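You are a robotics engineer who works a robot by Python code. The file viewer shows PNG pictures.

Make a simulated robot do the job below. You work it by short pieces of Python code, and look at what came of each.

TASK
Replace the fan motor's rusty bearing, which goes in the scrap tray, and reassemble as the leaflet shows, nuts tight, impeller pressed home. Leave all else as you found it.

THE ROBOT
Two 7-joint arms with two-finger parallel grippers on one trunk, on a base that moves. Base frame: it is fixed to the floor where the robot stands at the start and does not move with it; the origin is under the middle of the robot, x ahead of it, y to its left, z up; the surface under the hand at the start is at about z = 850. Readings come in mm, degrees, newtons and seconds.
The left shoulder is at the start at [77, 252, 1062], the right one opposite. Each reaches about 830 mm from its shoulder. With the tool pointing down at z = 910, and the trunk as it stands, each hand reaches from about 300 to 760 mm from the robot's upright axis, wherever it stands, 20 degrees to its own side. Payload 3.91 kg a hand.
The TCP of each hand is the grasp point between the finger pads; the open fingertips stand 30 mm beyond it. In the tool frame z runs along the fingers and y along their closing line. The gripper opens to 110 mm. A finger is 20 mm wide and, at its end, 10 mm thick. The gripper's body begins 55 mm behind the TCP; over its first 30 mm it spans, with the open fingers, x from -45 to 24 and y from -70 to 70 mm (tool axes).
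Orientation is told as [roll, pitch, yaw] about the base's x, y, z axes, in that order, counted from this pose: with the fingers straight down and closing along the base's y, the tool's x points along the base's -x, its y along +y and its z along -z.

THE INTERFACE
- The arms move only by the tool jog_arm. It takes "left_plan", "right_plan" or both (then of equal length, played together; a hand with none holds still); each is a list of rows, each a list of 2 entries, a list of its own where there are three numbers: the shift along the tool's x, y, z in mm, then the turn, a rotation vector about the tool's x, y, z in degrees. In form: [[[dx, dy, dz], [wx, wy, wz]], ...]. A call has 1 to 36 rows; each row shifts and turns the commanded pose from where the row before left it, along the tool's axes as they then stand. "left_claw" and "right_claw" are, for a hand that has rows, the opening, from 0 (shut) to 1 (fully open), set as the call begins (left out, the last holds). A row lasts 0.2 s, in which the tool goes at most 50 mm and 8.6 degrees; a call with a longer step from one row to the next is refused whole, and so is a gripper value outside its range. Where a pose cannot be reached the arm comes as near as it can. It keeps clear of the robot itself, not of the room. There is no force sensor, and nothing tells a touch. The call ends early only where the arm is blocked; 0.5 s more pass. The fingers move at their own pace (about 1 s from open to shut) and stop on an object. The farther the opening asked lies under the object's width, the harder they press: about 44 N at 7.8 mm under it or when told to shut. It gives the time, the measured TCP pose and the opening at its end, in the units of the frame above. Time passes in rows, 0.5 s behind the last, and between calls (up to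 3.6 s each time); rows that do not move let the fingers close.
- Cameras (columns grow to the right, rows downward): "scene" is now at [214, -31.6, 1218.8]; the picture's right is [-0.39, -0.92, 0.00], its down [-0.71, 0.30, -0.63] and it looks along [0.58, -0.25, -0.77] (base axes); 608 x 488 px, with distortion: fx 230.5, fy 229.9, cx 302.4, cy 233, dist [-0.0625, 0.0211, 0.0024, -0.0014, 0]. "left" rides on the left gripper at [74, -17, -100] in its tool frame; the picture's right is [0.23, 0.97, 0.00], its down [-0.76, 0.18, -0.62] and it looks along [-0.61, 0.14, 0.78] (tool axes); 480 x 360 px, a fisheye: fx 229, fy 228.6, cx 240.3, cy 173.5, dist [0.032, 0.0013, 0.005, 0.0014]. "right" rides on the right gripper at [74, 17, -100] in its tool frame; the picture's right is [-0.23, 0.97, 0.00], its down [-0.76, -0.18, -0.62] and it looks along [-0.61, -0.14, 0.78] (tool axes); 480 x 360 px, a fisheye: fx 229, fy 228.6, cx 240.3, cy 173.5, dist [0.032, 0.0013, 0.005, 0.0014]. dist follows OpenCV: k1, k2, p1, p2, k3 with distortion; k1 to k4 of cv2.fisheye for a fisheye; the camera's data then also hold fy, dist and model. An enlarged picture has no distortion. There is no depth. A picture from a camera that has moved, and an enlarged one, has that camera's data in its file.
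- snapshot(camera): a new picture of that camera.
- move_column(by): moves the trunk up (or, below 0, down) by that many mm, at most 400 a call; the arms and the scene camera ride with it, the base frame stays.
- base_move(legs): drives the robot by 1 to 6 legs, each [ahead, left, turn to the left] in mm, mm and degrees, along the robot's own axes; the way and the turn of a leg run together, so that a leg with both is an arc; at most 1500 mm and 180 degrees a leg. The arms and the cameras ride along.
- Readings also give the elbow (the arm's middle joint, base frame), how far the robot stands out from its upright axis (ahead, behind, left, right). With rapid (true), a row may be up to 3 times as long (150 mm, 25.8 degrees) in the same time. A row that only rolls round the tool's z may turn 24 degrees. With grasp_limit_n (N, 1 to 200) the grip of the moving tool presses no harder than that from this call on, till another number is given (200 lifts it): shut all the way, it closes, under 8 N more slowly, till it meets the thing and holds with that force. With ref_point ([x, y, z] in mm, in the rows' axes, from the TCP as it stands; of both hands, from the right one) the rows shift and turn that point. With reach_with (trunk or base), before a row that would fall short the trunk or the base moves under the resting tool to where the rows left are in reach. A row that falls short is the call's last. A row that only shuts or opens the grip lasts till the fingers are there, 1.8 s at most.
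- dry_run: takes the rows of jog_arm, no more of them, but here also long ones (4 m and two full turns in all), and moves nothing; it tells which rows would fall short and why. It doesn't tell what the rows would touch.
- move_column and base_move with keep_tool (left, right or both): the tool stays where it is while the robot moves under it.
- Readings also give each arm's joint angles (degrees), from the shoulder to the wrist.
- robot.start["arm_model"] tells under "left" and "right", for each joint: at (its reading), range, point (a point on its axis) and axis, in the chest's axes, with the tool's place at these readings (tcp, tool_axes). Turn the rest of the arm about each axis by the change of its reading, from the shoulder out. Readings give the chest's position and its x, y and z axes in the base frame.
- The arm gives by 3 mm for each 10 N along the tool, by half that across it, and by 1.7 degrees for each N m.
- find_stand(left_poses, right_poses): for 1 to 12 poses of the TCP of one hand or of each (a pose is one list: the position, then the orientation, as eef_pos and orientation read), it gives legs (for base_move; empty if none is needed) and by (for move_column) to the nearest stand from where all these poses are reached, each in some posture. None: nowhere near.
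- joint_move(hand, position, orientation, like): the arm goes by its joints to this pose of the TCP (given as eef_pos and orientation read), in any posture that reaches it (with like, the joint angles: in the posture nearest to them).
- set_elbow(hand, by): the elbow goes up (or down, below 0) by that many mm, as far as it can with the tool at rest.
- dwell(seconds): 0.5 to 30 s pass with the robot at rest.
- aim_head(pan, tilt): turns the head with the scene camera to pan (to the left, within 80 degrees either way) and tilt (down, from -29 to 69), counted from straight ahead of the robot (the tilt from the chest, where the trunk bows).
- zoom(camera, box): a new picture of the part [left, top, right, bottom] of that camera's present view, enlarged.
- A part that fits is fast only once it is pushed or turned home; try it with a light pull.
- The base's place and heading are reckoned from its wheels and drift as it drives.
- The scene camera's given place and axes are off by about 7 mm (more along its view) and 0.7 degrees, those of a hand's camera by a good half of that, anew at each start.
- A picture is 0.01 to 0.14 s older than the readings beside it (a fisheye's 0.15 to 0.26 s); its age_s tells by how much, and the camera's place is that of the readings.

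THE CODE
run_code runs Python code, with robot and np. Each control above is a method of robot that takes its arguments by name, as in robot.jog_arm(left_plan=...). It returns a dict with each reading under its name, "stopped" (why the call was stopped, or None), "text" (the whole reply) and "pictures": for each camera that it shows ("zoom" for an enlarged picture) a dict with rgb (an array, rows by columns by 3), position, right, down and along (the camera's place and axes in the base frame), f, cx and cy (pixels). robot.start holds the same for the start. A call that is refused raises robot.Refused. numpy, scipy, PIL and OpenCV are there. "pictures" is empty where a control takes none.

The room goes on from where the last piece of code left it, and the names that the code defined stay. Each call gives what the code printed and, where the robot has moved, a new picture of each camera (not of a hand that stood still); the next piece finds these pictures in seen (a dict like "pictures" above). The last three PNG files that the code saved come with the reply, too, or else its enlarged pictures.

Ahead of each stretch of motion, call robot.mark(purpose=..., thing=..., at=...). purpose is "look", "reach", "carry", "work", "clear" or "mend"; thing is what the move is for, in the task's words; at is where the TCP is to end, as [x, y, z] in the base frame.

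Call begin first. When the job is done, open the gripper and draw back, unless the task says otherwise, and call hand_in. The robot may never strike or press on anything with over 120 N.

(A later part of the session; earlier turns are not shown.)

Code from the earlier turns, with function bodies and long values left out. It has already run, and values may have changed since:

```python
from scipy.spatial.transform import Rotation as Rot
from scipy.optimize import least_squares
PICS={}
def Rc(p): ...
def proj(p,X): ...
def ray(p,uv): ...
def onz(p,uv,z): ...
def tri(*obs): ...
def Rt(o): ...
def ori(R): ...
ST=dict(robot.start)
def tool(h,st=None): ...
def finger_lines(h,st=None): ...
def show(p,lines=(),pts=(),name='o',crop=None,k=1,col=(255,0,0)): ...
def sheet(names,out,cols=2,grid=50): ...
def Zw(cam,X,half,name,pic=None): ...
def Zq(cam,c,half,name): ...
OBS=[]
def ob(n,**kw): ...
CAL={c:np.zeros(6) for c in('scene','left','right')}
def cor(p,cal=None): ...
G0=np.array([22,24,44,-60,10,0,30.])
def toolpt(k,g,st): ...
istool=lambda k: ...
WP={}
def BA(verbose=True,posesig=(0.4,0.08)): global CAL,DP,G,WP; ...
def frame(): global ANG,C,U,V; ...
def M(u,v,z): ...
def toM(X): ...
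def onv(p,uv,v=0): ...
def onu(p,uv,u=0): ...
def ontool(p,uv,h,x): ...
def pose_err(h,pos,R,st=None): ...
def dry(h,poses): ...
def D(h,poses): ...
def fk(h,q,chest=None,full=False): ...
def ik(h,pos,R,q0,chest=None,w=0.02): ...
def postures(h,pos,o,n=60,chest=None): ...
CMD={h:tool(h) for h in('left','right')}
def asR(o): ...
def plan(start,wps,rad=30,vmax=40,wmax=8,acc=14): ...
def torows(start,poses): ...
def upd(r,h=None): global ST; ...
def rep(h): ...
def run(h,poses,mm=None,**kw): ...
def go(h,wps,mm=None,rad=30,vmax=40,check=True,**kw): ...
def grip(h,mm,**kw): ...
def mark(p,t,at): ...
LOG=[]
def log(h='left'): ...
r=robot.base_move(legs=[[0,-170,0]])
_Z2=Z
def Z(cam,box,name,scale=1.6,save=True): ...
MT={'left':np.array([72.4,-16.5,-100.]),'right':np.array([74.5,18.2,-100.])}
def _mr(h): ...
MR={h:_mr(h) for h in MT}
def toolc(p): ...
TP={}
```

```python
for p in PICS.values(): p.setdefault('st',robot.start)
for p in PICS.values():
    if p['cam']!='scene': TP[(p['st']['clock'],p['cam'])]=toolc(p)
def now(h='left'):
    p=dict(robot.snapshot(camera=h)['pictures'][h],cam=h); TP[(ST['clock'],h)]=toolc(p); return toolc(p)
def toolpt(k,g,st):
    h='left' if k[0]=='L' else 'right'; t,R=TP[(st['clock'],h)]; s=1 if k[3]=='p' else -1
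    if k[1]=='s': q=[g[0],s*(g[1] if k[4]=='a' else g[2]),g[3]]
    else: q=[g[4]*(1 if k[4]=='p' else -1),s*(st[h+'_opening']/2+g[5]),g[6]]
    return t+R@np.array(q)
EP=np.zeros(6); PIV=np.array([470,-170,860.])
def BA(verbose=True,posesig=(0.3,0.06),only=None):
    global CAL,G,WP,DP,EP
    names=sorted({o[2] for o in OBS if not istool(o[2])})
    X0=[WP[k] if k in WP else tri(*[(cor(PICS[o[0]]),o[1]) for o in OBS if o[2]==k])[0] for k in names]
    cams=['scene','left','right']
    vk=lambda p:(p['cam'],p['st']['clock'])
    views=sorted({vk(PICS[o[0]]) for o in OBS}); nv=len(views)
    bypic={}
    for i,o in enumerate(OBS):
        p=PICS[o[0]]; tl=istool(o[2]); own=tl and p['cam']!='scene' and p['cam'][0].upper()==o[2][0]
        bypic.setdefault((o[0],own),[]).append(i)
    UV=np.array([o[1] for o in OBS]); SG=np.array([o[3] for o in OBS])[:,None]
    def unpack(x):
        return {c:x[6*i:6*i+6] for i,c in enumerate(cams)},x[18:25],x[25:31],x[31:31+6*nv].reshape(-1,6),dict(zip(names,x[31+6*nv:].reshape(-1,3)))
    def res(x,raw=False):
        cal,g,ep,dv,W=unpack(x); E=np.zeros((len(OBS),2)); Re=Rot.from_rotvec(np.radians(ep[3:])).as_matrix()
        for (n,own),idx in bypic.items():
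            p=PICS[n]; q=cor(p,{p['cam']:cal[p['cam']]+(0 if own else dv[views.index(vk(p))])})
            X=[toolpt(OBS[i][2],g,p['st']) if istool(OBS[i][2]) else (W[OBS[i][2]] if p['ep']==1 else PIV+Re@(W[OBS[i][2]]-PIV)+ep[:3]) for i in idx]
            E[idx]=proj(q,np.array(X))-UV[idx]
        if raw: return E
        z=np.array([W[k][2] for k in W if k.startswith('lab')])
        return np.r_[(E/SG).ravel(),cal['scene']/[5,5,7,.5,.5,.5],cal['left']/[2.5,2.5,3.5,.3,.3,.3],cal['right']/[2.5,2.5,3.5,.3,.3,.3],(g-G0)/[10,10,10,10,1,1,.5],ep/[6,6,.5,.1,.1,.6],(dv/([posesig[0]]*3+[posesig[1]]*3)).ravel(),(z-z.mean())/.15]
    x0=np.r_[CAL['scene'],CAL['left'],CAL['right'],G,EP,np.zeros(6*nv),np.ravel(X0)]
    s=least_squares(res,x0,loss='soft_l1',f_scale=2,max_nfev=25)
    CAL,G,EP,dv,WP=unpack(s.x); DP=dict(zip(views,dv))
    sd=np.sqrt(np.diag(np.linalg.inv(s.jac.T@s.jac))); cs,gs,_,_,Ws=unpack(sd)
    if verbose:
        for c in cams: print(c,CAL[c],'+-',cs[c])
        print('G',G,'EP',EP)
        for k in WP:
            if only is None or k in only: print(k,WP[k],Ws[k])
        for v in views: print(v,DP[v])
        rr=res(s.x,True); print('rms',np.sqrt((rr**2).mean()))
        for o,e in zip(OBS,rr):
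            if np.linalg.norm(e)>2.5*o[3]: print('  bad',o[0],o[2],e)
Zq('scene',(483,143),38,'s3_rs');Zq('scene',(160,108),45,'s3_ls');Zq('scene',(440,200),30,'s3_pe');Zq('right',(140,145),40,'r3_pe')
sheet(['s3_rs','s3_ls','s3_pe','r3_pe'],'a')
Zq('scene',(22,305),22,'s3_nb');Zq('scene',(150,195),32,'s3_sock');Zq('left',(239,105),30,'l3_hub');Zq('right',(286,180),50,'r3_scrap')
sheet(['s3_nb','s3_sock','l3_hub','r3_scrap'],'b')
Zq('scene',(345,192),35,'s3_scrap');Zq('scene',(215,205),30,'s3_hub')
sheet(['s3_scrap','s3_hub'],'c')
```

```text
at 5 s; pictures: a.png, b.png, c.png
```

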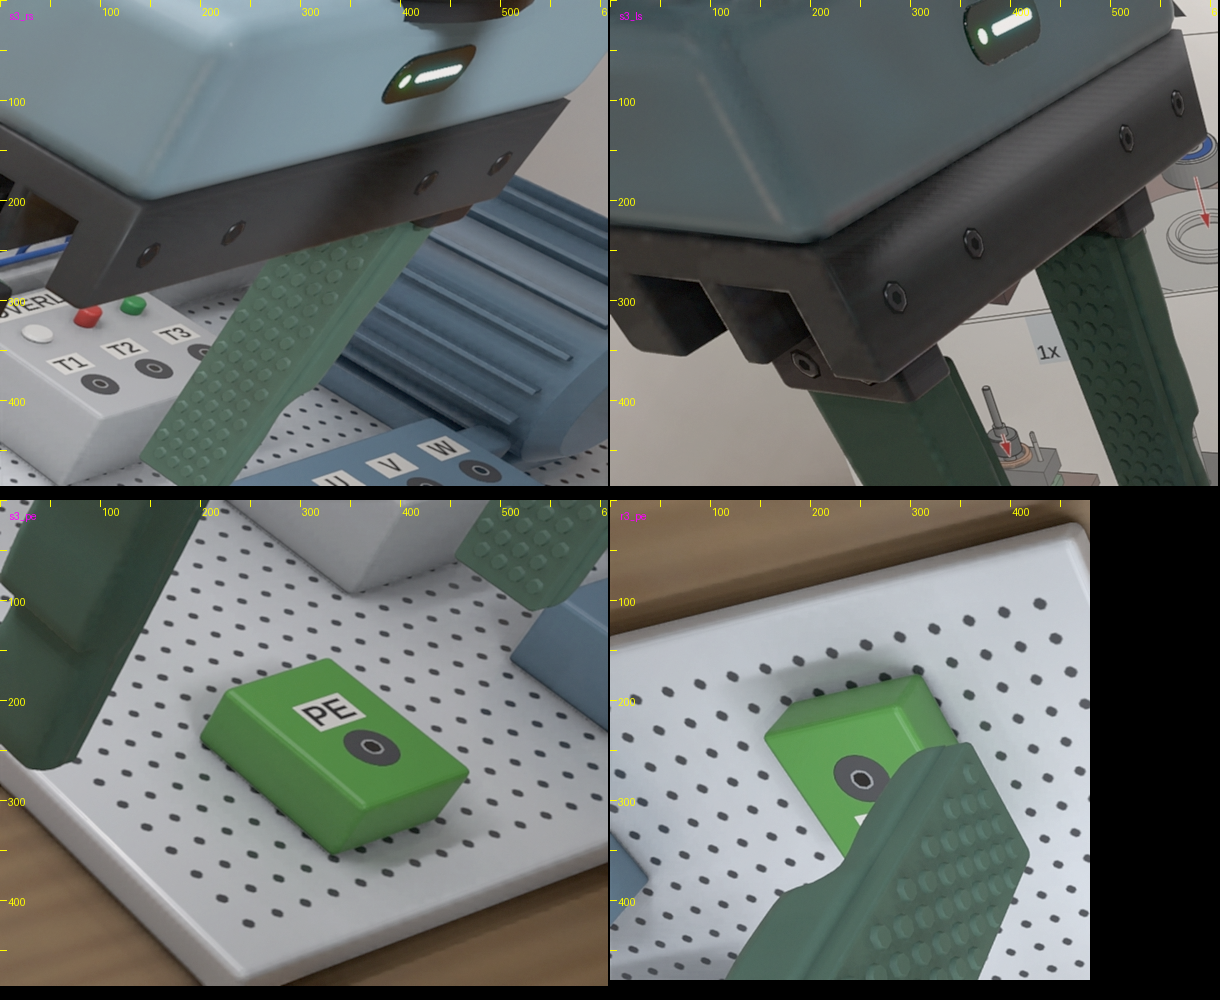

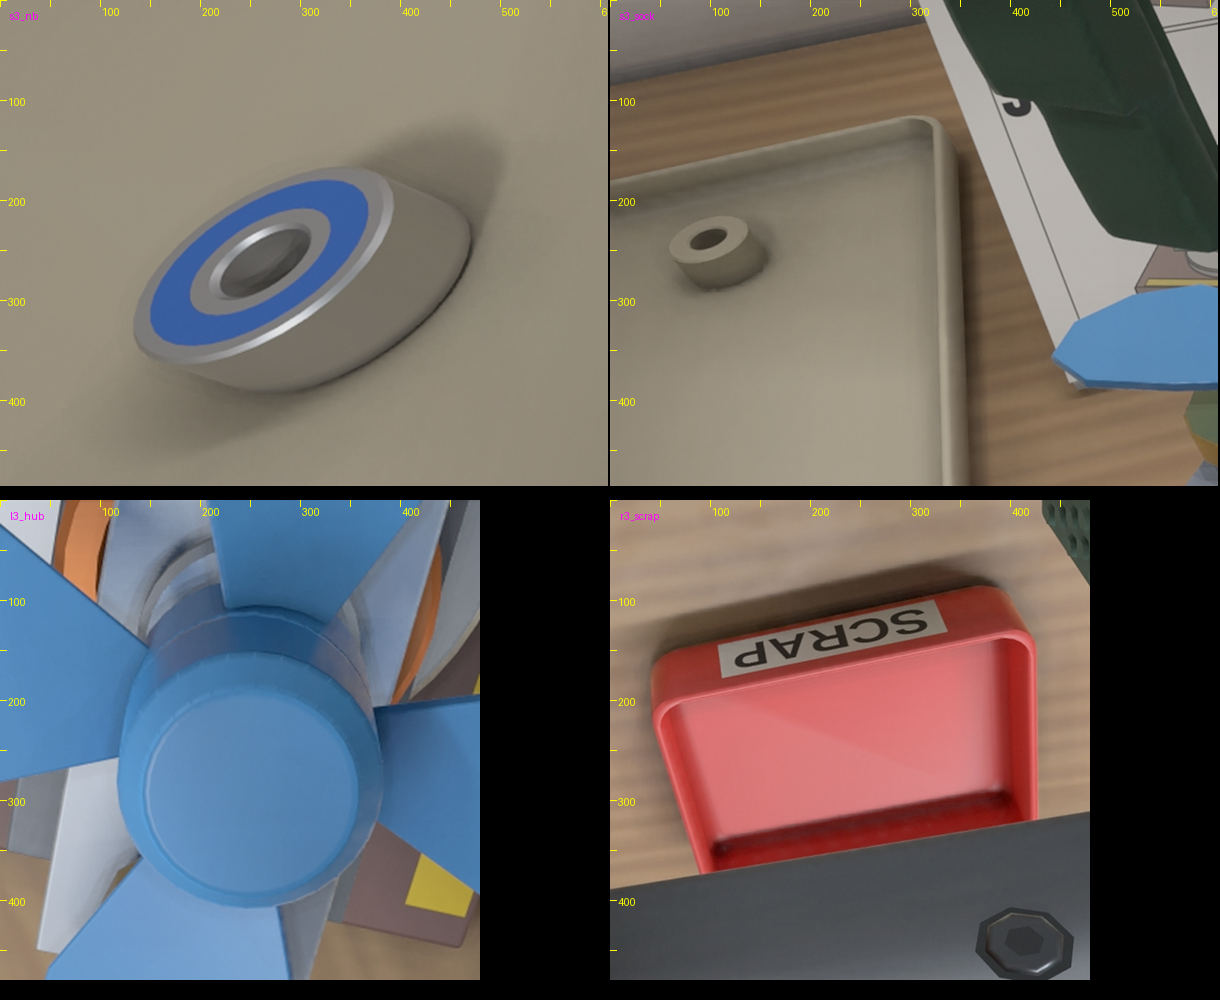

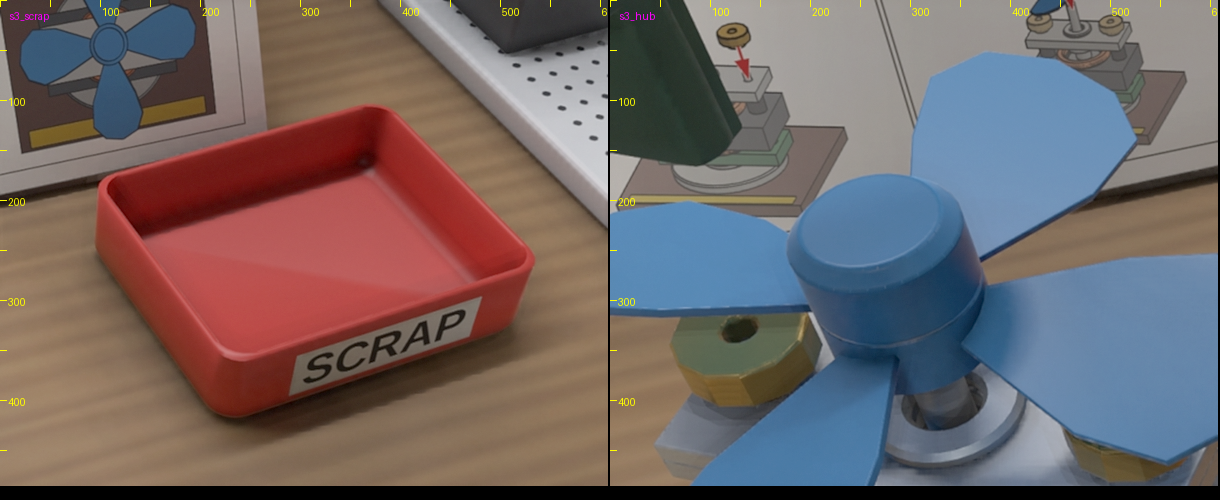

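```python
ob('S3',labNL=(178,607,1.5),labFL=(202,568,1.5),labNR=(681,724,1.5),labFR=(696,679,1.5),nutL=(269,201,2),stFRt=(614,475,2),stBRt=(697,299,2),stFRb=(634,523,3),plFRt=(607,374,2),plFRb=(612,396,2),bt1=(654,141,2),bt2=(612,306,2))
ob('L3',labNR=(768,271),labFR=(722,258),labNL=(593,765),labFL=(559,759),stBRt=(391,282,2),bt1=(473,233,2),bt2=(658,345,2))
ob('R3',labNR=(559,181,2),labFR=(500,240,2),labNL=(855,428,2),labFL=(797,468,2),stFRt=(702,414,3),stBRt=(432,638,3),stFRb=(591,392,3),plFRt=(840,491,3),plFRb=(781,479,3))
ob('S1',stFRt=(691,521,2),stFRb=(678,596,3),plFRt=(720,381,2),plFRb=(713,415,3),bt1=(788,84,2),bt2=(779,282,2),hub=(478,40,3))
ob('s3_rs',Rs_pb=(148,255,2),Rs_pa=(233,233,2),Rs_ma=(426,183,2),Rs_mb=(500,163,2),T2=(154,368))
ob('s3_ls',Ls_pb=(286,297,2),Ls_pa=(364,243,2),Ls_ma=(517,138,2),Ls_mb=(568,103,2))
ob('s3_pe',PE=(372,247),peg=(249,423)); ob('r3_pe',PE=(251,279),peg=(430,103))
ob('s3_nb',nb=(260,262,2)); ob('s3_sock',sock=(99,239)); ob('l3_hub',hub=(252,292,2)); ob('s3_hub',hub=(262,221,2),nutL=(129,328,1.5))
ob('r3_scrap',sc1=(108,145),sc2=(324,100),sc3=(337,130),sc4=(112,178)); ob('s3_scrap',sc1=(472,339),sc2=(289,395),sc3=(294,358),sc4=(481,296))
BA(); frame()
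for k in WP: print(k,toM(WP[k]))
print(now())
```

```text
scene [ 2.35  2.06 -8.46 -0.05  0.26 -0.34] +- [0.47 0.58 0.58 0.09 0.07 0.06]
left [-1.9   2.2   0.18  0.23  0.15  0.15] +- [0.13 0.38 0.53 0.08 0.06 0.05]
right [-2.09  3.19  5.13  0.09  0.1   0.18] +- [0.11 0.38 0.53 0.1  0.06 0.05]
G [ 23.56  25.15  45.84 -64.24   9.71   0.92  30.07] EP [-0.14  0.47 -0.56 -0.04  0.04  0.05]
PE [ 426.91 -649.34  885.36] [0.76 1.26 1.28]
T2 [ 514.13 -768.05  901.87] [2.51 4.94 2.76]
T3 [ 516.52 -803.94  898.9 ] [ 6.58 15.71  7.08]
bt1 [ 449.79 -229.44  995.94] [0.51 0.56 0.83]
bt2 [ 423.4  -209.24  978.47] [0.42 0.37 0.8 ]
hub [ 473.26 -174.18 1004.42] [0.42 0.36 0.77]
labFL [474.43 -86.45 864.74] [0.48 0.37 0.78]
labFR [ 390.42 -202.88  864.78] [0.39 0.31 0.77]
labNL [464.04 -79.06 864.7 ] [0.48 0.37 0.78]
labNR [ 380.02 -195.43  864.76] [0.39 0.31 0.77]
lf9 [652.53 -75.88 864.47] [1.97 0.61 2.01]
lfnut [ 687.99 -167.11  932.63] [2.36 0.82 1.95]
nb [507.24 166.05 869.38] [0.75 0.82 1.  ]
nutL [ 496.58 -141.92  967.53] [0.57 0.33 0.77]
peg [ 398.63 -590.26  865.52] [0.58 0.83 1.13]
plFRb [ 426.75 -204.25  943.9 ] [0.5  0.41 0.8 ]
plFRt [ 426.47 -204.3   953.  ] [0.47 0.37 0.77]
sc1 [ 499.67 -493.7   858.9 ] [0.87 0.57 1.24]
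sc2 [ 499.17 -424.12  858.76] [0.72 0.41 1.07]
sc3 [ 500.14 -423.92  874.48] [0.7  0.4  1.03]
sc4 [ 501.22 -493.79  875.89] [0.81 0.54 1.13]
sock [748.31  32.46 867.51] [1.76 0.91 1.58]
stBRt [ 466.5  -232.54  922.75] [0.51 0.39 0.95]
stFRb [ 419.97 -200.17  899.71] [0.57 0.49 0.91]
stFRt [ 420.42 -199.58  922.14] [0.5  0.4  0.83]
('left', 0.0) [ 0.06  0.87  0.1  -0.1   0.03 -0.07]
('left', 2.4) [ 0.34 -0.06 -0.21  0.01 -0.03  0.34]
('left', 4.7) [-0.16 -0.45 -0.15  0.14  0.03 -0.06]
('right', 0.0) [-0.11 -0.14  0.11  0.02  0.   -0.1 ]
('right', 4.7) [ 0.04 -0.06 -0.02  0.03  0.    0.03]
('scene', 0.0) [ 0.16 -0.01  0.85 -0.01  0.02 -0.03]
('scene', 2.4) [ 0.03 -0.2  -0.12  0.    0.   -0.06]
('scene', 4.7) [-0.19  0.23 -0.5   0.   -0.02  0.1 ]
rms 4.061960041563147
  bad L3 bt1 [-1.24 55.91]
  bad S1 bt1 [29.46 -0.88]
[ 473.26 -174.22    0.  ] 54.17831542663537 39.836072121681084 63.18592153086916
PE [-412.38  240.49  885.36]
T2 [-457.58  380.69  901.87]
T3 [-485.29  403.62  898.9 ]
bt1 [-58.51  13.29 995.94]
bt2 [-57.58 -19.94 978.47]
hub [   0.04   -0.03 1004.42]
labFL [ 71.85 -50.42 864.74]
labFR [-71.72 -50.4  864.78]
labNL [ 71.77 -63.17 864.7 ]
labNR [-71.77 -63.2  864.76]
lf9 [184.66  87.8  864.47]
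lfnut [131.44 169.94 932.63]
nb [ 295.8  -171.6   869.38]
nutL [ 39.84  -0.   967.53]
peg [-381.03  182.98  865.52]
plFRb [-51.57 -20.14 943.9 ]
plFRt [-51.77 -20.33 953.  ]
sc1 [-243.6   208.39  858.9 ]
sc2 [-187.47  167.27  858.76]
sc3 [-186.74  167.94  874.48]
sc4 [-242.75  209.7   875.89]
sock [328.56 102.06 867.51]
stBRt [-51.24  28.65 922.75]
stFRb [-52.23 -28.03 899.71]
stFRt [-51.49 -28.   922.14]
(array([ 472.76, -173.41, 1079.49]), array([[-0.58, -0.81, -0.  ],
       [-0.81,  0.58, -0.  ],
       [ 0.  ,  0.  , -1.  ]]))
at 5 s; pictures: none, as the robot has not moved
```

```python
OBS[:]=[o for o in OBS if o[2]!='bt1']; WP.pop('bt1')
BA(posesig=(.5,.1),only=['hub','nutL','nb','sock','labNL']); frame()
def est(h,clock=None):
    clock=ST['clock'] if clock is None else clock
    p=[p for p in PICS.values() if p['cam']==h and p['st']['clock']==clock][0]
    t,R=toolc(p); q0=cor(p); q1=cor(p,{h:CAL[h]+DP.get((h,clock),np.zeros(6))})
    dR=Rc(q1).T@Rc(q0); return q1['position']+dR@(t-q0['position']), dR@R
t,R=est('left'); print(t,ori(R))
CMD['left']=(t,Rt([0,0,ANG]))
tgt=M(0,0,WP['hub'][2]-14+30)
mark('reach','impeller',tgt)
go('left',[(tgt,ANG)],vmax=25); log()
Z('left',[170,70,330,230],'L4',scale=1.6);Z('scene',[165,165,290,305],'S4')
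```

```text
scene [ 2.19  2.15 -8.28 -0.04  0.29 -0.33] +- [0.57 0.66 0.65 0.11 0.09 0.08]
left [-1.84  2.02  0.23  0.15  0.12  0.14] +- [0.14 0.4  0.55 0.1  0.07 0.06]
right [-2.06  3.01  5.2   0.02  0.09  0.21] +- [0.13 0.4  0.55 0.11 0.07 0.05]
G [ 23.6   25.15  45.85 -64.14   9.71   0.88  30.06] EP [-0.21  0.38 -0.48 -0.04  0.03  0.09]
hub [ 473.33 -174.4  1004.18] [0.54 0.39 0.82]
labNL [464.31 -79.06 864.39] [0.61 0.42 0.87]
nb [507.94 166.19 868.89] [0.93 0.93 1.09]
nutL [ 496.84 -141.97  967.32] [0.66 0.36 0.82]
sock [749.14  32.21 867.05] [1.89 1.04 1.65]
('left', 0.0) [ 0.15  0.86  0.02 -0.08  0.05 -0.1 ]
('left', 2.4) [ 0.47 -0.19 -0.27  0.03 -0.08  0.37]
('left', 4.7) [-0.25 -0.93 -0.47  0.11  0.04 -0.08]
('right', 0.0) [-0.25 -0.24  0.17  0.03  0.01 -0.15]
('right', 4.7) [-0.01 -0.18  0.    0.06 -0.01  0.03]
('scene', 0.0) [ 0.2   0.02  0.84 -0.01  0.02 -0.05]
('scene', 2.4) [ 0.11 -0.29 -0.2  -0.01  0.   -0.08]
('scene', 4.7) [-0.3   0.29 -0.55  0.01 -0.01  0.12]
rms 0.8112490775550082
[ 473.5  -174.29    0.  ] 54.16015851993092 39.870012081822956 63.21895780072157
[ 472.46 -174.6  1079.14] [-0.03  0.11 54.52]
left t=5.8 [ 473.5 -173.2 1019.6] [ 0.   0.1 54.4] open 51.7 meas-cmd [ 0.    1.09 -0.58] [-0.08  0.06  0.24] q [141.  12. -88.  91. -72.  96. -46.]
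mount by reading [ 73.03 -17.97 -99.07] by cmd [ 71.9  -17.64 -98.62] by fk [ 71.39 -17.66 -98.32]
at 6 s; pictures: scene, left, L4.png, S4.png
```

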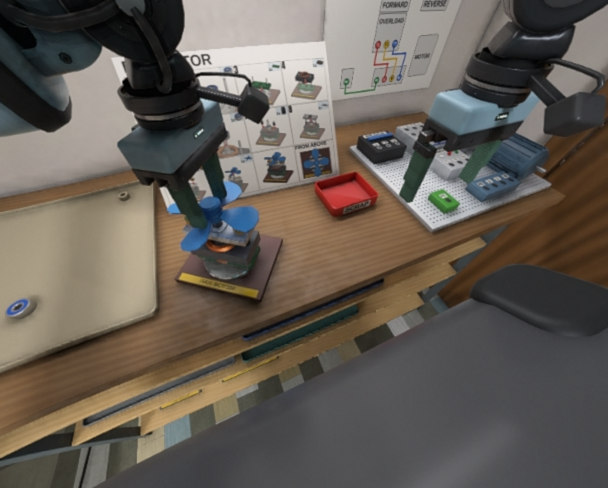

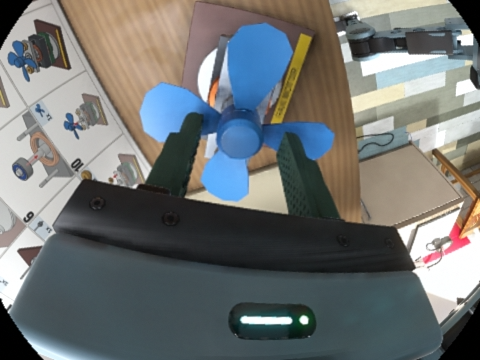

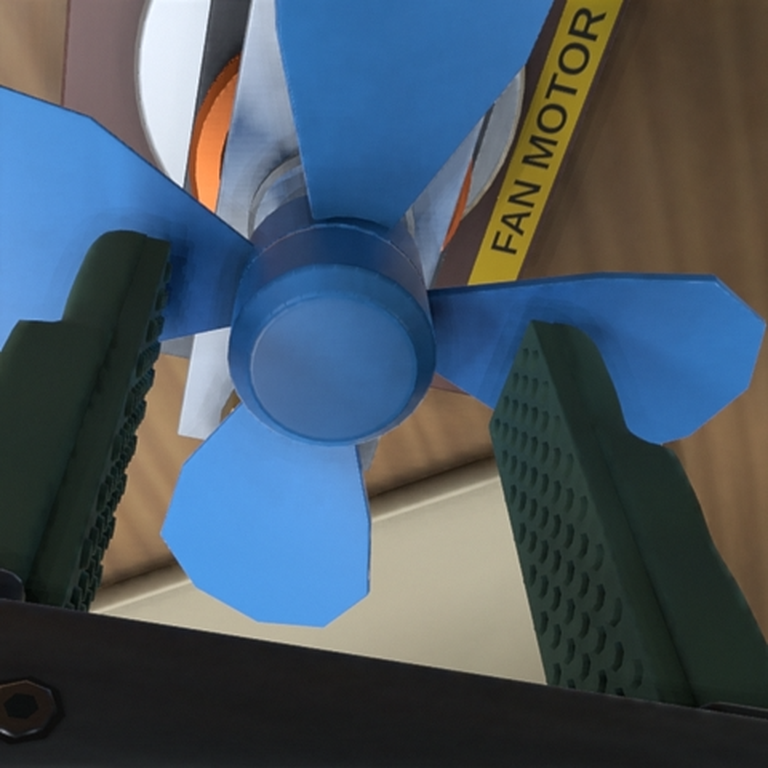

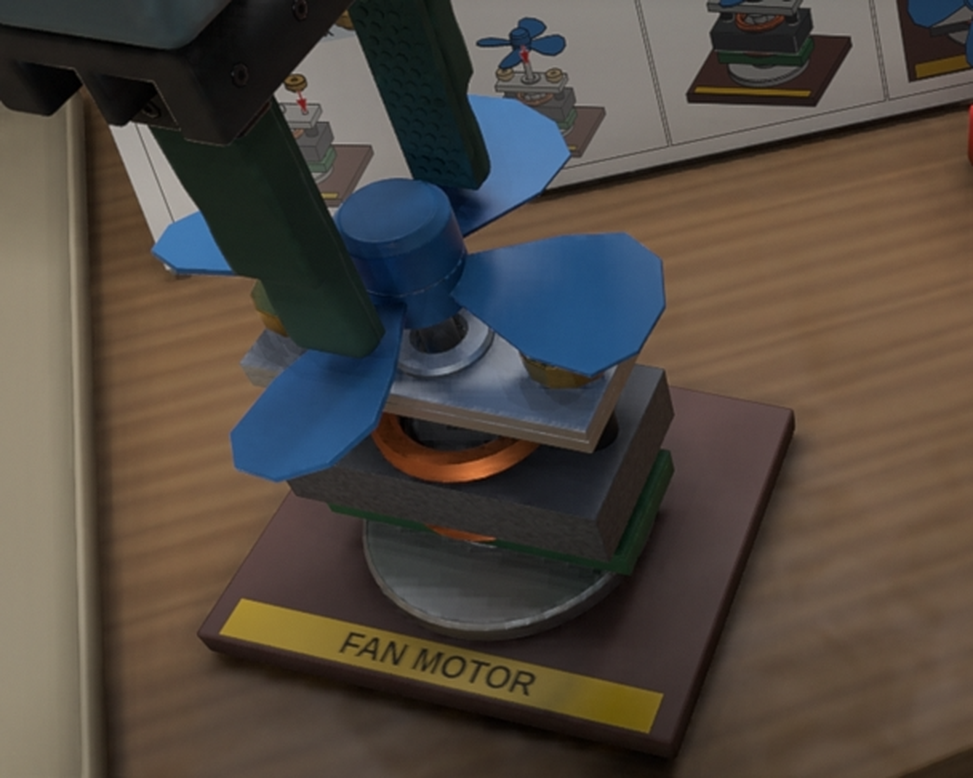

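```python
def tcam(p):
    """picture with its camera expressed in its own tool frame (no readings involved)"""
    h=p['cam']; q=dict(p); q['position']=MT[h].copy(); q['right'],q['down'],q['along']=MR[h].T
    return cor(q)
def intool(p,uv,z): return onz(tcam(p),uv,z)
print('hub in tool',intool(PICS['L4'],(334,368),16))
e=intool(PICS['L4'],(334,368),16)
assert np.hypot(*e[:2])<1.5
mark('work','impeller',M(0,0,1030))
grip('left',0); log()
IMP_GRIP=CMD['left'][0].copy()
go('left',[(IMP_GRIP+[0,0,10],ANG)],vmax=3); log()
Z('scene',[165,165,290,305],'S5');
```

```text
hub in tool [ 3.15 -1.77 16.  ]
Traceback (most recent call last):
  File "code26", line 9, in <module>
    assert np.hypot(*e[:2])<1.5
           ^^^^^^^^^^^^^^^^^^^^
AssertionError
at 6 s; pictures: none, as the robot has not moved
```

```python
print(now()[0], ori(now()[1]))
l4=cor(PICS['L4']); print('hub predicted px',proj(l4,WP['hub']))
Z('left',[170,0,330,160],'L4b',scale=2,save=False)
st=dict(ST); t,R=now(); st['left_eef_pos']=t; st['left_orientation']=ori(R)
def circ(c,r,n=48):
    a=np.linspace(0,2*np.pi,n+1); return np.array(c)+np.c_[r*np.cos(a),r*np.sin(a),0*a]
lab=np.array([WP[k] for k in('labNL','labFL','labFR','labNR','labNL')])
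show(cor(PICS['L4b']),finger_lines('left',st)+[lab,circ(WP['hub'],12),circ(WP['hub']-[0,0,3],15)],name='a')
show(cor(PICS['S4']),finger_lines('left',st)+[lab,circ(WP['hub'],12),circ(WP['hub']-[0,0,3],15)],name='b')
```

```text
[ 474.27 -174.45 1018.74] [-0.02  0.04 54.52]
hub predicted px [347.91 393.43]
at 6 s; pictures: a.png, b.png
```

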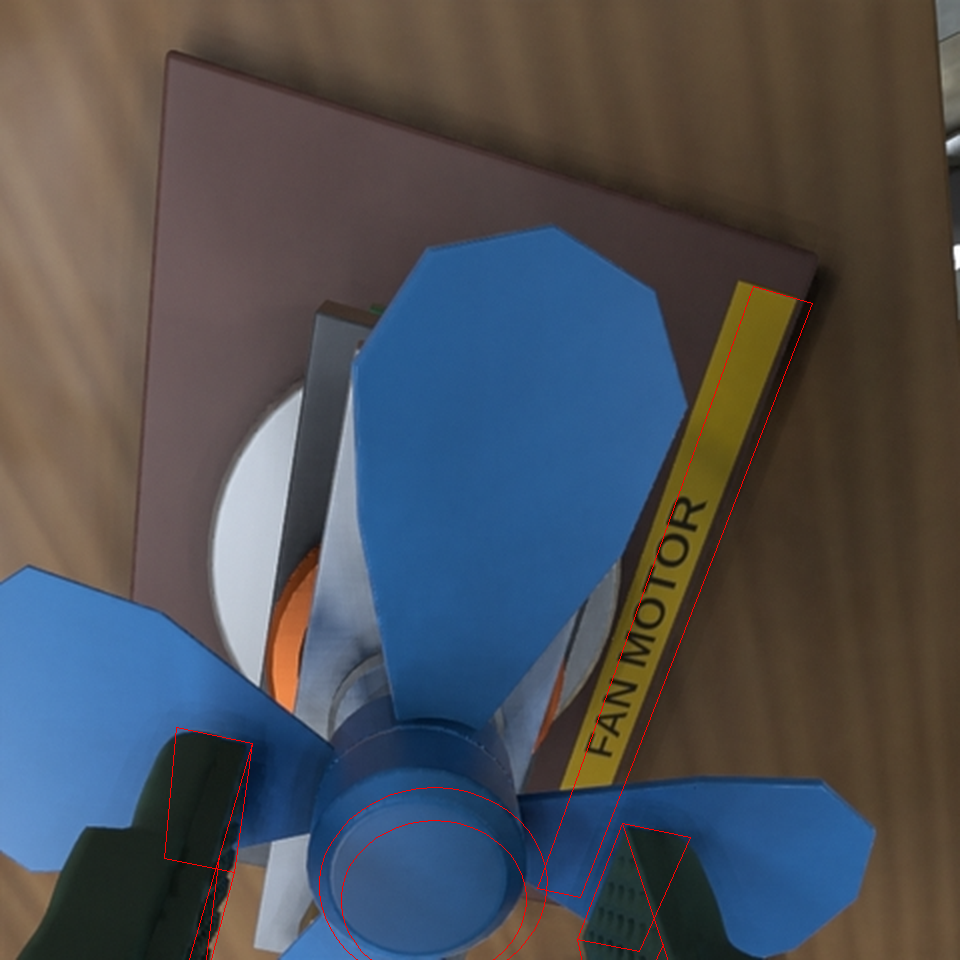

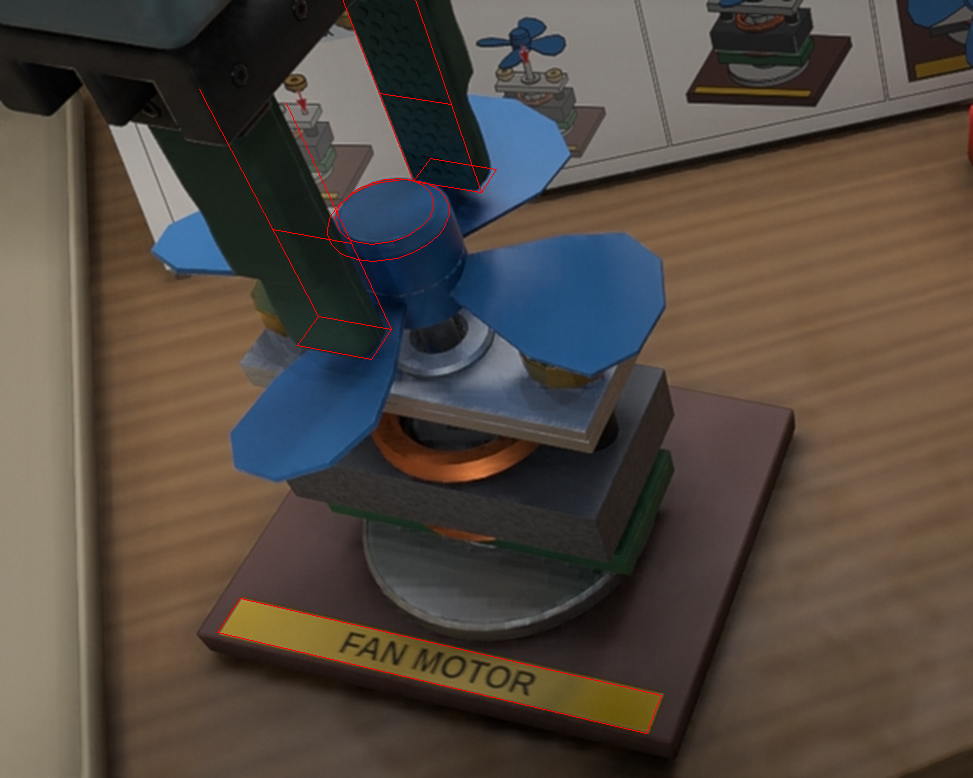

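```python
print(intool(PICS['L4b'],(421,879),16))
Zq('scene',(180,165),45,'s4_ls');Zq('scene',(208,210),30,'s4_hub');Zq('left',(75,85),55,'l4_leaf');Zq('scene',(175,190),25,'s4_leaf')
sheet(['s4_ls','s4_hub','l4_leaf','s4_leaf'],'a')
print(ST['chest position'],ST['robot x, y, heading'],PICS['s4_ls']['position'],PICS['S3']['position'])
```

```text
[ 3.01 -1.46 16.  ]
[60.0, -173.9, 1071.8] [2.2, -171.5, 0.3] [ 215.2 -204.7 1217.6] [ 215.2 -203.4 1217.6]
at 6 s; pictures: a.png
```

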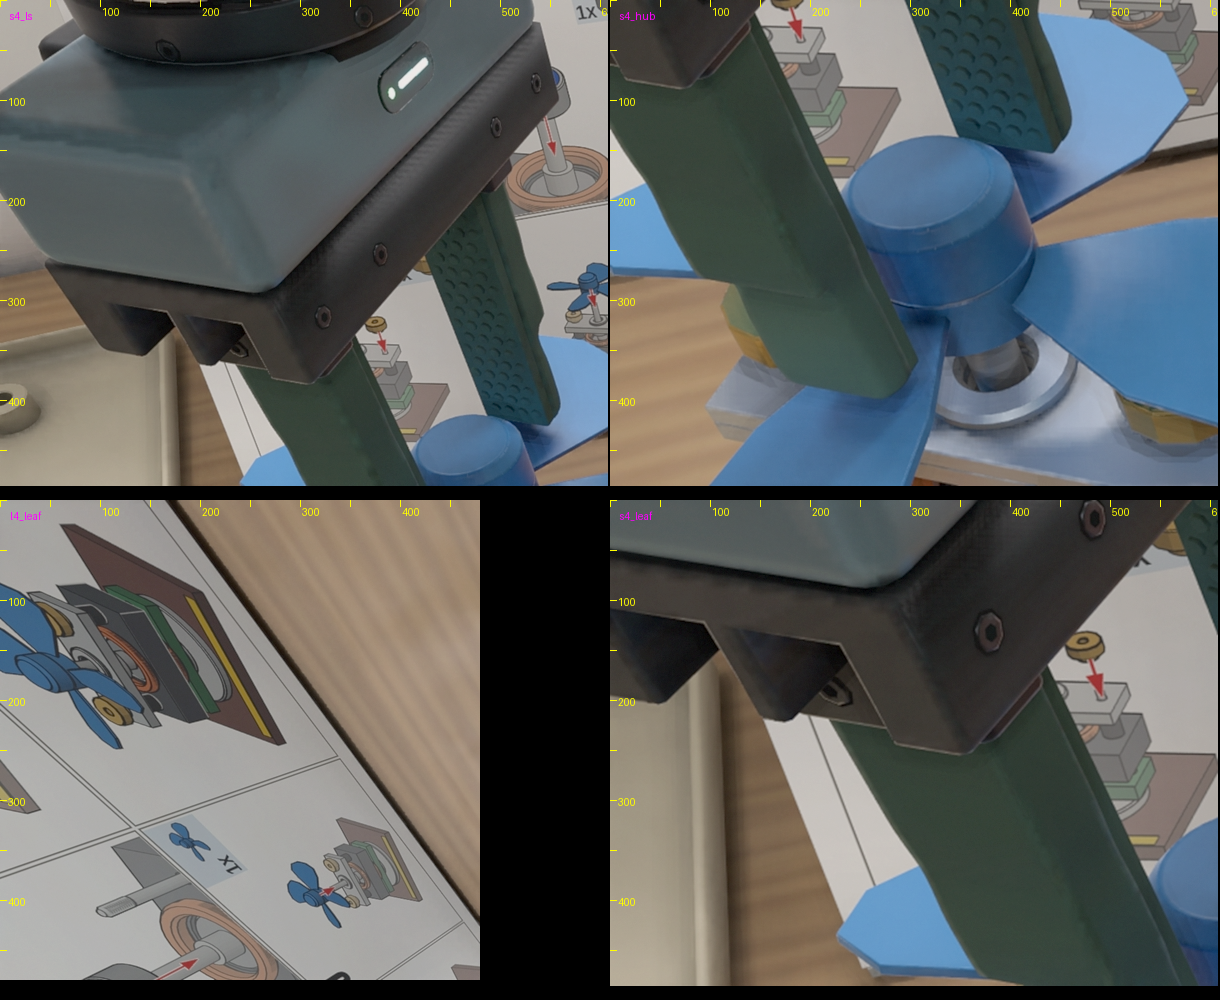

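```python
from scipy.sparse import lil_matrix
VP={}  # (cam,clock)->given camera pose
def vk(p): return (p['cam'],p['st']['clock'])
def apply6(pos,Rm,c):
    return pos+Rm.T@c[:3], Rot.from_rotvec(np.radians(c[3:])).as_matrix().T@Rm
def viewpose(key,dv):
    """given camera pose with its reading noise taken out (mount error still in)"""
    return apply6(*VP[key],dv)
def toolpose(key,dv=None):
    h=key[0]; pos,Rm=viewpose(key,DP.get(key,np.zeros(6)) if dv is None else dv); R=Rm.T@MR[h].T; return pos-R@MT[h],R
def fix(p,cal=None,dv=None):
    key=vk(p); VP.setdefault(key,(p['position'],Rc(p)))
    pos,Rm=viewpose(key,DP.get(key,np.zeros(6)) if dv is None else dv); pos,Rm=apply6(pos,Rm,CAL[p['cam']] if cal is None else cal)
    q=dict(p); q['position']=pos; q['right'],q['down'],q['along']=Rm; return q
def tlocal(k,g,st):
    h='left' if k[0]=='L' else 'right'; s=1 if k[3]=='p' else -1
    if k[1]=='s': return h,np.array([g[0],s*(g[1] if k[4]=='a' else g[2]),g[3]])
    return h,np.array([g[4]*(1 if k[4]=='p' else -1),s*(st[h+'_opening']/2+g[5]),g[6]])
def BA(posesig=(0.8,0.15),only=None,showviews=4):
    global CAL,G,WP,DP,EP
    for p in PICS.values(): VP.setdefault(vk(p),(p['position'],Rc(p)))
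    names=sorted({o[2] for o in OBS if not istool(o[2])})
    X0=[WP[k] if k in WP else tri(*[(fix(PICS[o[0]]),o[1]) for o in OBS if o[2]==k])[0] for k in names]
    cams=['scene','left','right']
    views={vk(PICS[o[0]]) for o in OBS}|{('left' if o[2][0]=='L' else 'right',PICS[o[0]]['st']['clock']) for o in OBS if istool(o[2])}
    views=sorted(views,key=lambda v:(v[1],v[0])); nv=len(views); VI={v:i for i,v in enumerate(views)}
    bypic={}
    for i,o in enumerate(OBS): bypic.setdefault(o[0],[]).append(i)
    UV=np.array([o[1] for o in OBS]); SG=np.array([o[3] for o in OBS])[:,None]
    def unpack(x):
        return {c:x[6*i:6*i+6] for i,c in enumerate(cams)},x[18:25],x[25:31],x[31:31+6*nv].reshape(-1,6),dict(zip(names,x[31+6*nv:].reshape(-1,3)))
    def res(x,raw=False):
        cal,g,ep,dv,W=unpack(x); E=np.zeros((len(OBS),2)); Re=Rot.from_rotvec(np.radians(ep[3:])).as_matrix(); tp={}
        for n,idx in bypic.items():
            p=PICS[n]; q=fix(p,cal[p['cam']],dv[VI[vk(p)]]); X=[]
            for i in idx:
                k=OBS[i][2]
                if istool(k):
                    h,l=tlocal(k,g,p['st']); key=(h,p['st']['clock'])
                    if key not in tp: tp[key]=toolpose(key,dv[VI[key]])
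                    X.append(tp[key][0]+tp[key][1]@l)
                else: X.append(W[k] if p['ep']==1 else PIV+Re@(W[k]-PIV)+ep[:3])
            E[idx]=proj(q,np.array(X))-UV[idx]
        if raw: return E
        z=np.array([W[k][2] for k in W if k.startswith('lab')])
        return np.r_[(E/SG).ravel(),cal['scene']/[5,5,7,.5,.5,.5],cal['left']/[2.5,2.5,3.5,.3,.3,.3],cal['right']/[2.5,2.5,3.5,.3,.3,.3],(g-G0)/[10,10,10,10,1,1,.5],ep/[6,6,.5,.1,.1,.6],(dv/([posesig[0]]*3+[posesig[1]]*3)).ravel(),(z-z.mean())/.15]
    x0=np.r_[CAL['scene'],CAL['left'],CAL['right'],G,EP,np.ravel([DP.get(v,np.zeros(6)) for v in views]),np.ravel(X0)]
    s=least_squares(res,x0,loss='soft_l1',f_scale=2,max_nfev=12)
    CAL,G,EP,dv,WP=unpack(s.x); DP.update(dict(zip(views,dv)))
    sd=np.sqrt(np.diag(np.linalg.inv(s.jac.T@s.jac))); cs,gs,_,_,Ws=unpack(sd)
    for c in cams: print(c,CAL[c],'+-',cs[c])
    print('G',G,'EP',EP)
    for k in WP:
        if only is None or k in only: print(k,WP[k],Ws[k])
    for v in views[-showviews:]:
        print(v,DP[v],*((toolpose(v)[0],ori(toolpose(v)[1])) if v[0]!='scene' else (viewpose(v,DP[v])[0],)))
    rr=res(s.x,True); print('rms',np.sqrt((rr**2).mean()))
    for o,e in zip(OBS,rr):
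        if np.linalg.norm(e)>2.5*o[3]: print('  bad',o[0],o[2],e)
ob('L4b',labNR=(797,299),labFR=(738,281),stBRt=(317,314,2),bt2=(686,407,2),hub=(421,879,2),Lt_mp=(252,742,2),Lt_pp=(625,824,2))
ob('S4',labNL=(219,634,1.5),labFL=(241,599,1.5),labNR=(650,731,1.5),labFR=(663,695,1.5),stBRt=(665,369,2),stFRt=(597,516,2),plFRt=(589,432,2),bt2=(591,376,2))
ob('s4_ls',Ls_pb=(324,317),Ls_pa=(381,254),Ls_ma=(497,127),Ls_mb=(537,83)); ob('s4_leaf',Ls_pb=(380,133),Ls_pa=(484,19))
ob('s4_hub',hub=(316,182,2),Lt_mp=(441,152,2))
BA(only=['hub','nutL','nb','sock','labNL'],showviews=12); frame()
t,R=toolpose(('left',5.8)); print('hub in tool',R.T@(WP['hub']-t))
```

```text
scene [ 1.28  1.56 -8.01 -0.1   0.37 -0.26] +- [0.75 0.82 0.99 0.12 0.11 0.11]
left [-1.92  2.31  0.4   0.2   0.14  0.17] +- [0.15 0.42 0.6  0.11 0.07 0.06]
right [-1.92  3.32  5.38  0.09  0.04  0.23] +- [0.15 0.42 0.6  0.12 0.07 0.06]
G [ 23.31  25.15  45.83 -64.15   9.69   0.68  29.78] EP [-0.45  1.13 -0.07 -0.05  0.03  0.01]
hub [ 473.33 -174.99 1004.2 ] [0.65 0.66 0.84]
labNL [464.75 -79.4  864.13] [0.8  0.83 0.93]
nb [508.66 165.59 868.55] [1.18 1.45 1.24]
nutL [ 497.42 -142.47  966.87] [0.82 0.72 0.88]
sock [749.64  31.51 866.49] [2.06 1.45 1.71]
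('left', 0.0) [ 0.25  0.63  0.01 -0.18  0.06 -0.12] [ 431.34   22.21 1010.92] [ 0.04 -0.02  0.07]
('right', 0.0) [-0.08 -0.12  0.01  0.06  0.05 -0.08] [ 375.59 -322.56 1034.37] [ 0.01 -0.04  0.06]
('scene', 0.0) [ 0.38 -0.05  0.36 -0.   -0.04 -0.01] [ 214.1   -32.05 1218.56]
('left', 2.4) [ 0.35 -0.12 -0.02 -0.01 -0.18  0.46] [ 473.18   -2.62 1078.88] [ 0.11  0.15 53.96]
('scene', 2.4) [-0.03 -0.13 -0.15  0.01  0.   -0.06] [ 214.32  -31.48 1217.8 ]
('left', 4.7) [-0.31 -0.84 -0.24  0.19 -0.03 -0.17] [ 472.68 -174.61 1078.91] [-0.16  0.16 54.55]
('right', 4.7) [ 0.16 -0.15  0.58  0.09  0.    0.04] [ 376.95 -494.29 1033.97] [ 0.04 -0.02  0.11]
('scene', 4.7) [ 0.62  0.41  0.3   0.02 -0.08  0.09] [ 214.85 -203.93 1217.11]
('left', 5.8) [ 1.5   1.41 -0.85 -0.02  0.1  -0.  ] [ 472.91 -173.23 1020.31] [ 0.06  0.04 54.59]
('scene', 5.8) [-1.14 -0.22 -0.56 -0.04  0.14 -0.05] [ 215.47 -203.57 1218.17]
rms 1.230024564627413
  bad l3_hub hub [ 0.48 -5.34]
  bad L4b hub [-2.43 10.01]
  bad L4b Lt_mp [-4.85  1.92]
[ 474.17 -174.69    0.  ] 54.1878103394832 39.73124263464069 63.395557902649024
hub in tool [ 1.18 -1.38 16.11]
at 6 s; pictures: none, as the robot has not moved
```

```python
print(intool(PICS['l3_hub'],(252,292),74.7))
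def tshift(h,d): return CMD[h][0]+CMD[h][1]@np.array(d,float)
p=tshift('left',[2.0,-1.4,0])
mark('reach','impeller',p)
run('left',[(p,CMD['left'][1])]*2,mm=0); log()
IMP_GRIP=CMD['left'][0].copy(); print(IMP_GRIP)
Z('left',[170,0,330,160],'L5',scale=2,save=False)
mark('work','impeller',IMP_GRIP+[0,0,10])
go('left',[(IMP_GRIP+[0,0,10],ANG)],vmax=3); log()
Z('scene',[165,165,290,305],'S5');Z('left',[170,0,330,160],'L6',scale=2);
```

```text
[-0.88 -0.45 74.7 ]
left t=6.3 [ 474.5 -175.4 1019.9] [ 0.   0.  54.4] open 28.6 meas-cmd [ 1.04  1.33 -0.28] [0.   0.   0.24] q [141.  12. -88.  90. -72.  96. -46.]
mount by reading [ 73.31 -16.82 -98.2 ] by cmd [ 71.55 -17.19 -97.92] by fk [ 70.33 -17.31 -97.97]
[ 473.46 -176.73 1020.18]
left t=7.5 [ 473.8 -177.7 1029.7] [ 0.   0.1 54.4] open 28.6 meas-cmd [ 0.34 -0.97 -0.48] [-0.08  0.06  0.21] q [142.  12. -87.  89. -71.  97. -46.]
mount by reading [ 71.93 -16.07 -98.67] by cmd [ 72.28 -17.18 -98.32] by fk [ 71.79 -16.66 -97.95]
at 8 s; pictures: scene, left, S5.png, L6.png
```

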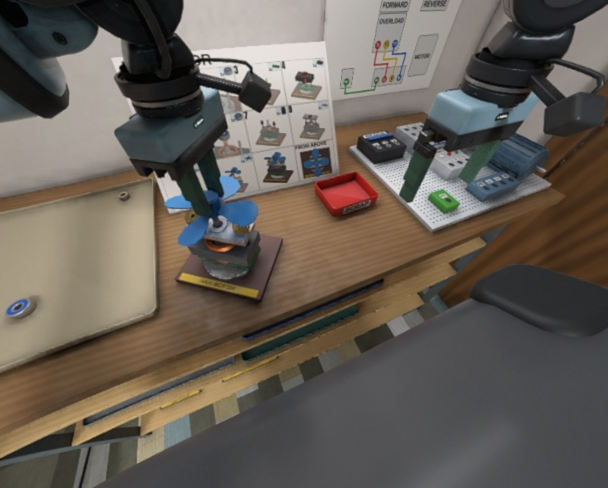

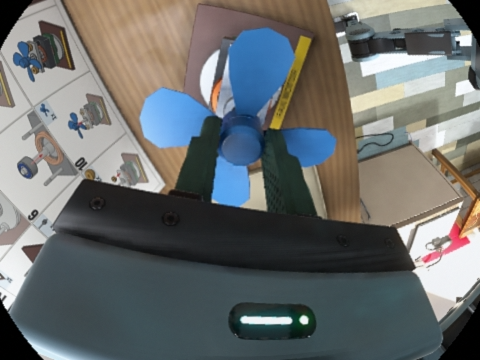

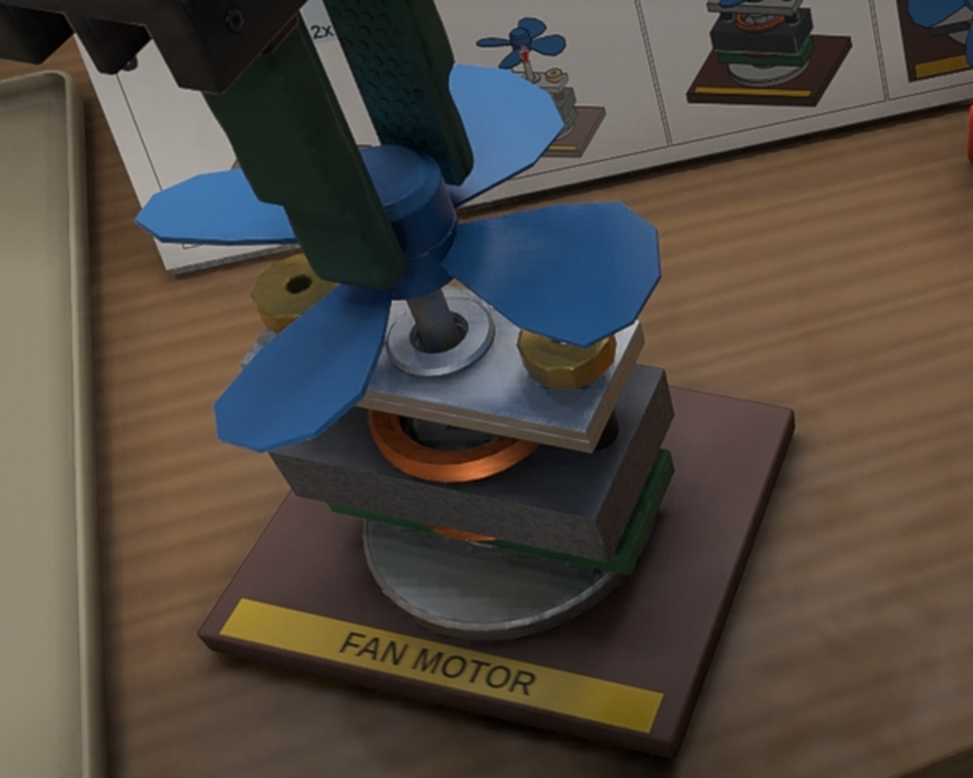

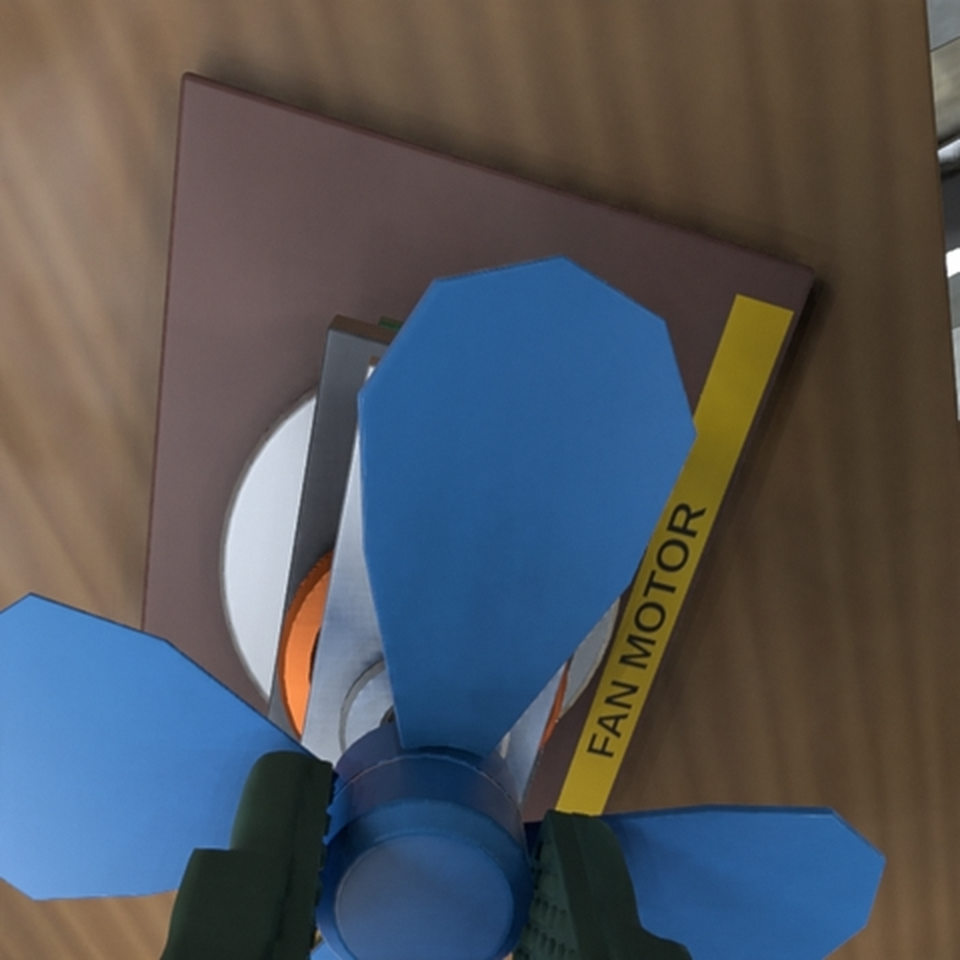

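```python
def fitcirc(p,pts,xy=None,r=None,z=None,x0=None):
    """fit a level circle to picture points; fixes whichever of xy, r, z is given"""
    def un(x):
        x=list(x); c=xy if xy is not None else [x.pop(0),x.pop(0)]; rr=r if r is not None else x.pop(0); zz=z if z is not None else x.pop(0); return c,rr,zz
    def f(x):
        c,rr,zz=un(x); return [np.linalg.norm(onz(p,uv,zz)[:2]-c)-rr for uv in pts]
    s=least_squares(f,x0); return un(s.x),np.abs(s.fun).max()
nb=WP['nb']; q=fix(PICS['s3_nb'])
qq=fix(dict(PICS['s3_nb'],ep=1))
show(q,[circ(nb,14),circ(nb-[0,0,1],15),circ(nb-[0,0,15],15),circ(nb-[0,0,16],14)],name='a',k=1.5)
q=fix(PICS['S5']); print(onv(q,(412,297),-11),onv(q,(375,165),0))
hb=M(0,0,984.2); show(q,[circ(hb,13),circ(hb+[0,0,30],12),circ(M(0,0,955.5),13.5),circ(M(40,0,967),13),circ(M(-40,0,967),13),circ(M(40,0,967),3),circ(M(-40,0,967),3)],name='b',crop=(200,120,680,460),k=2)
```

```text
[ -6.23 -11.   984.77] [  -1.87   -0.   1019.24]
at 8 s; pictures: a.png, b.png
```

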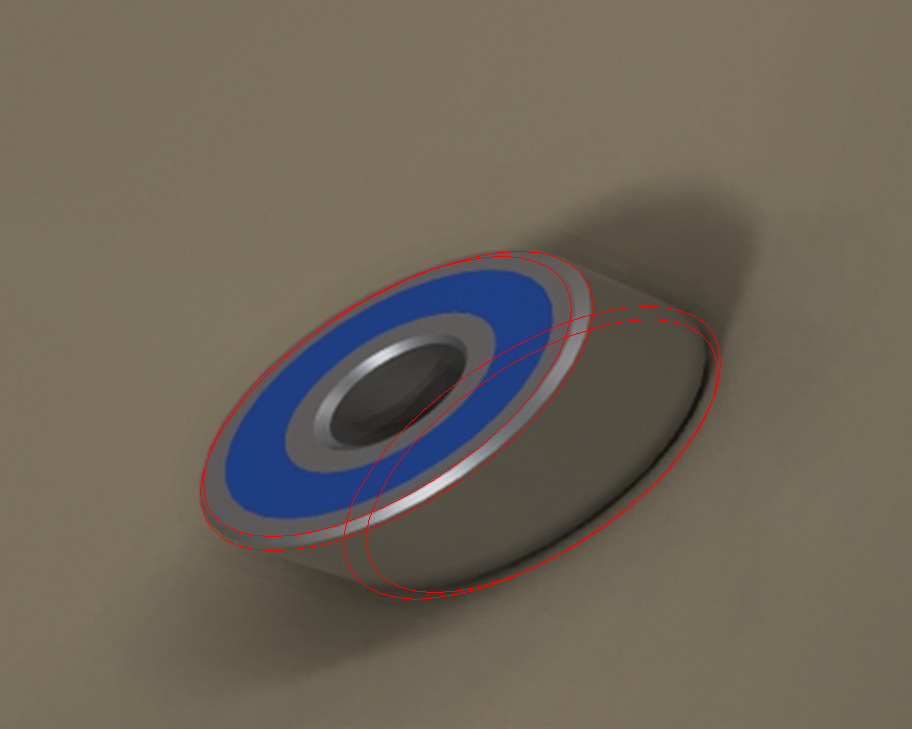

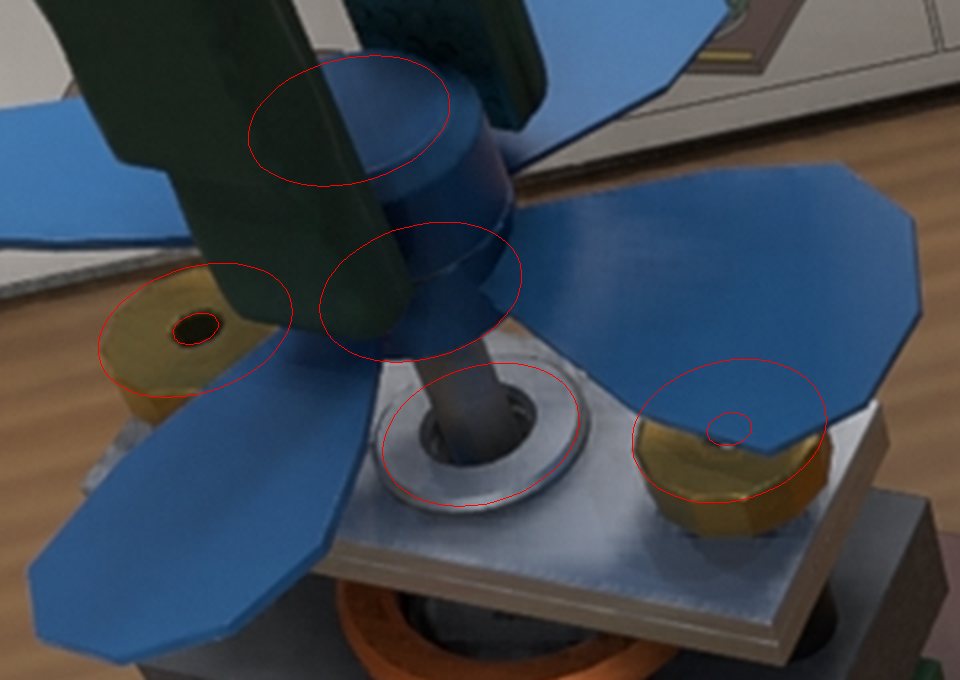

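```python
FLOOR=853.5
IMP_PARK=np.array([525,290,FLOOR+45.7])
mark('carry','impeller',IMP_PARK)
go('left',[([*IMP_GRIP[:2],1058],ANG,12),([*IMP_GRIP[:2],1085],ANG),([*IMP_PARK[:2],1000],ANG),(IMP_PARK+[0,0,12],ANG),(IMP_PARK,ANG,5)],rad=[0,25,60,0]); log()
Z('scene',[165,165,290,305],'S7');Z('left',[130,0,370,230],'L7',scale=2);
```

```text
left t=12.2 [524.2 289.2 899.2] [-0.1  0.1 54.4] open 28.6 meas-cmd [-0.8 -0.8  0. ] [-0.14 -0.02  0.21] q [ 127.   68.  -92.   90.  -88.   93. -104.]
mount by reading [ 72.58 -16.71 -99.94] by cmd [  73.46  -16.63 -100.1 ] by fk [ 73.04 -18.8  -99.88]
at 12 s; pictures: scene, left, S7.png, L7.png
```

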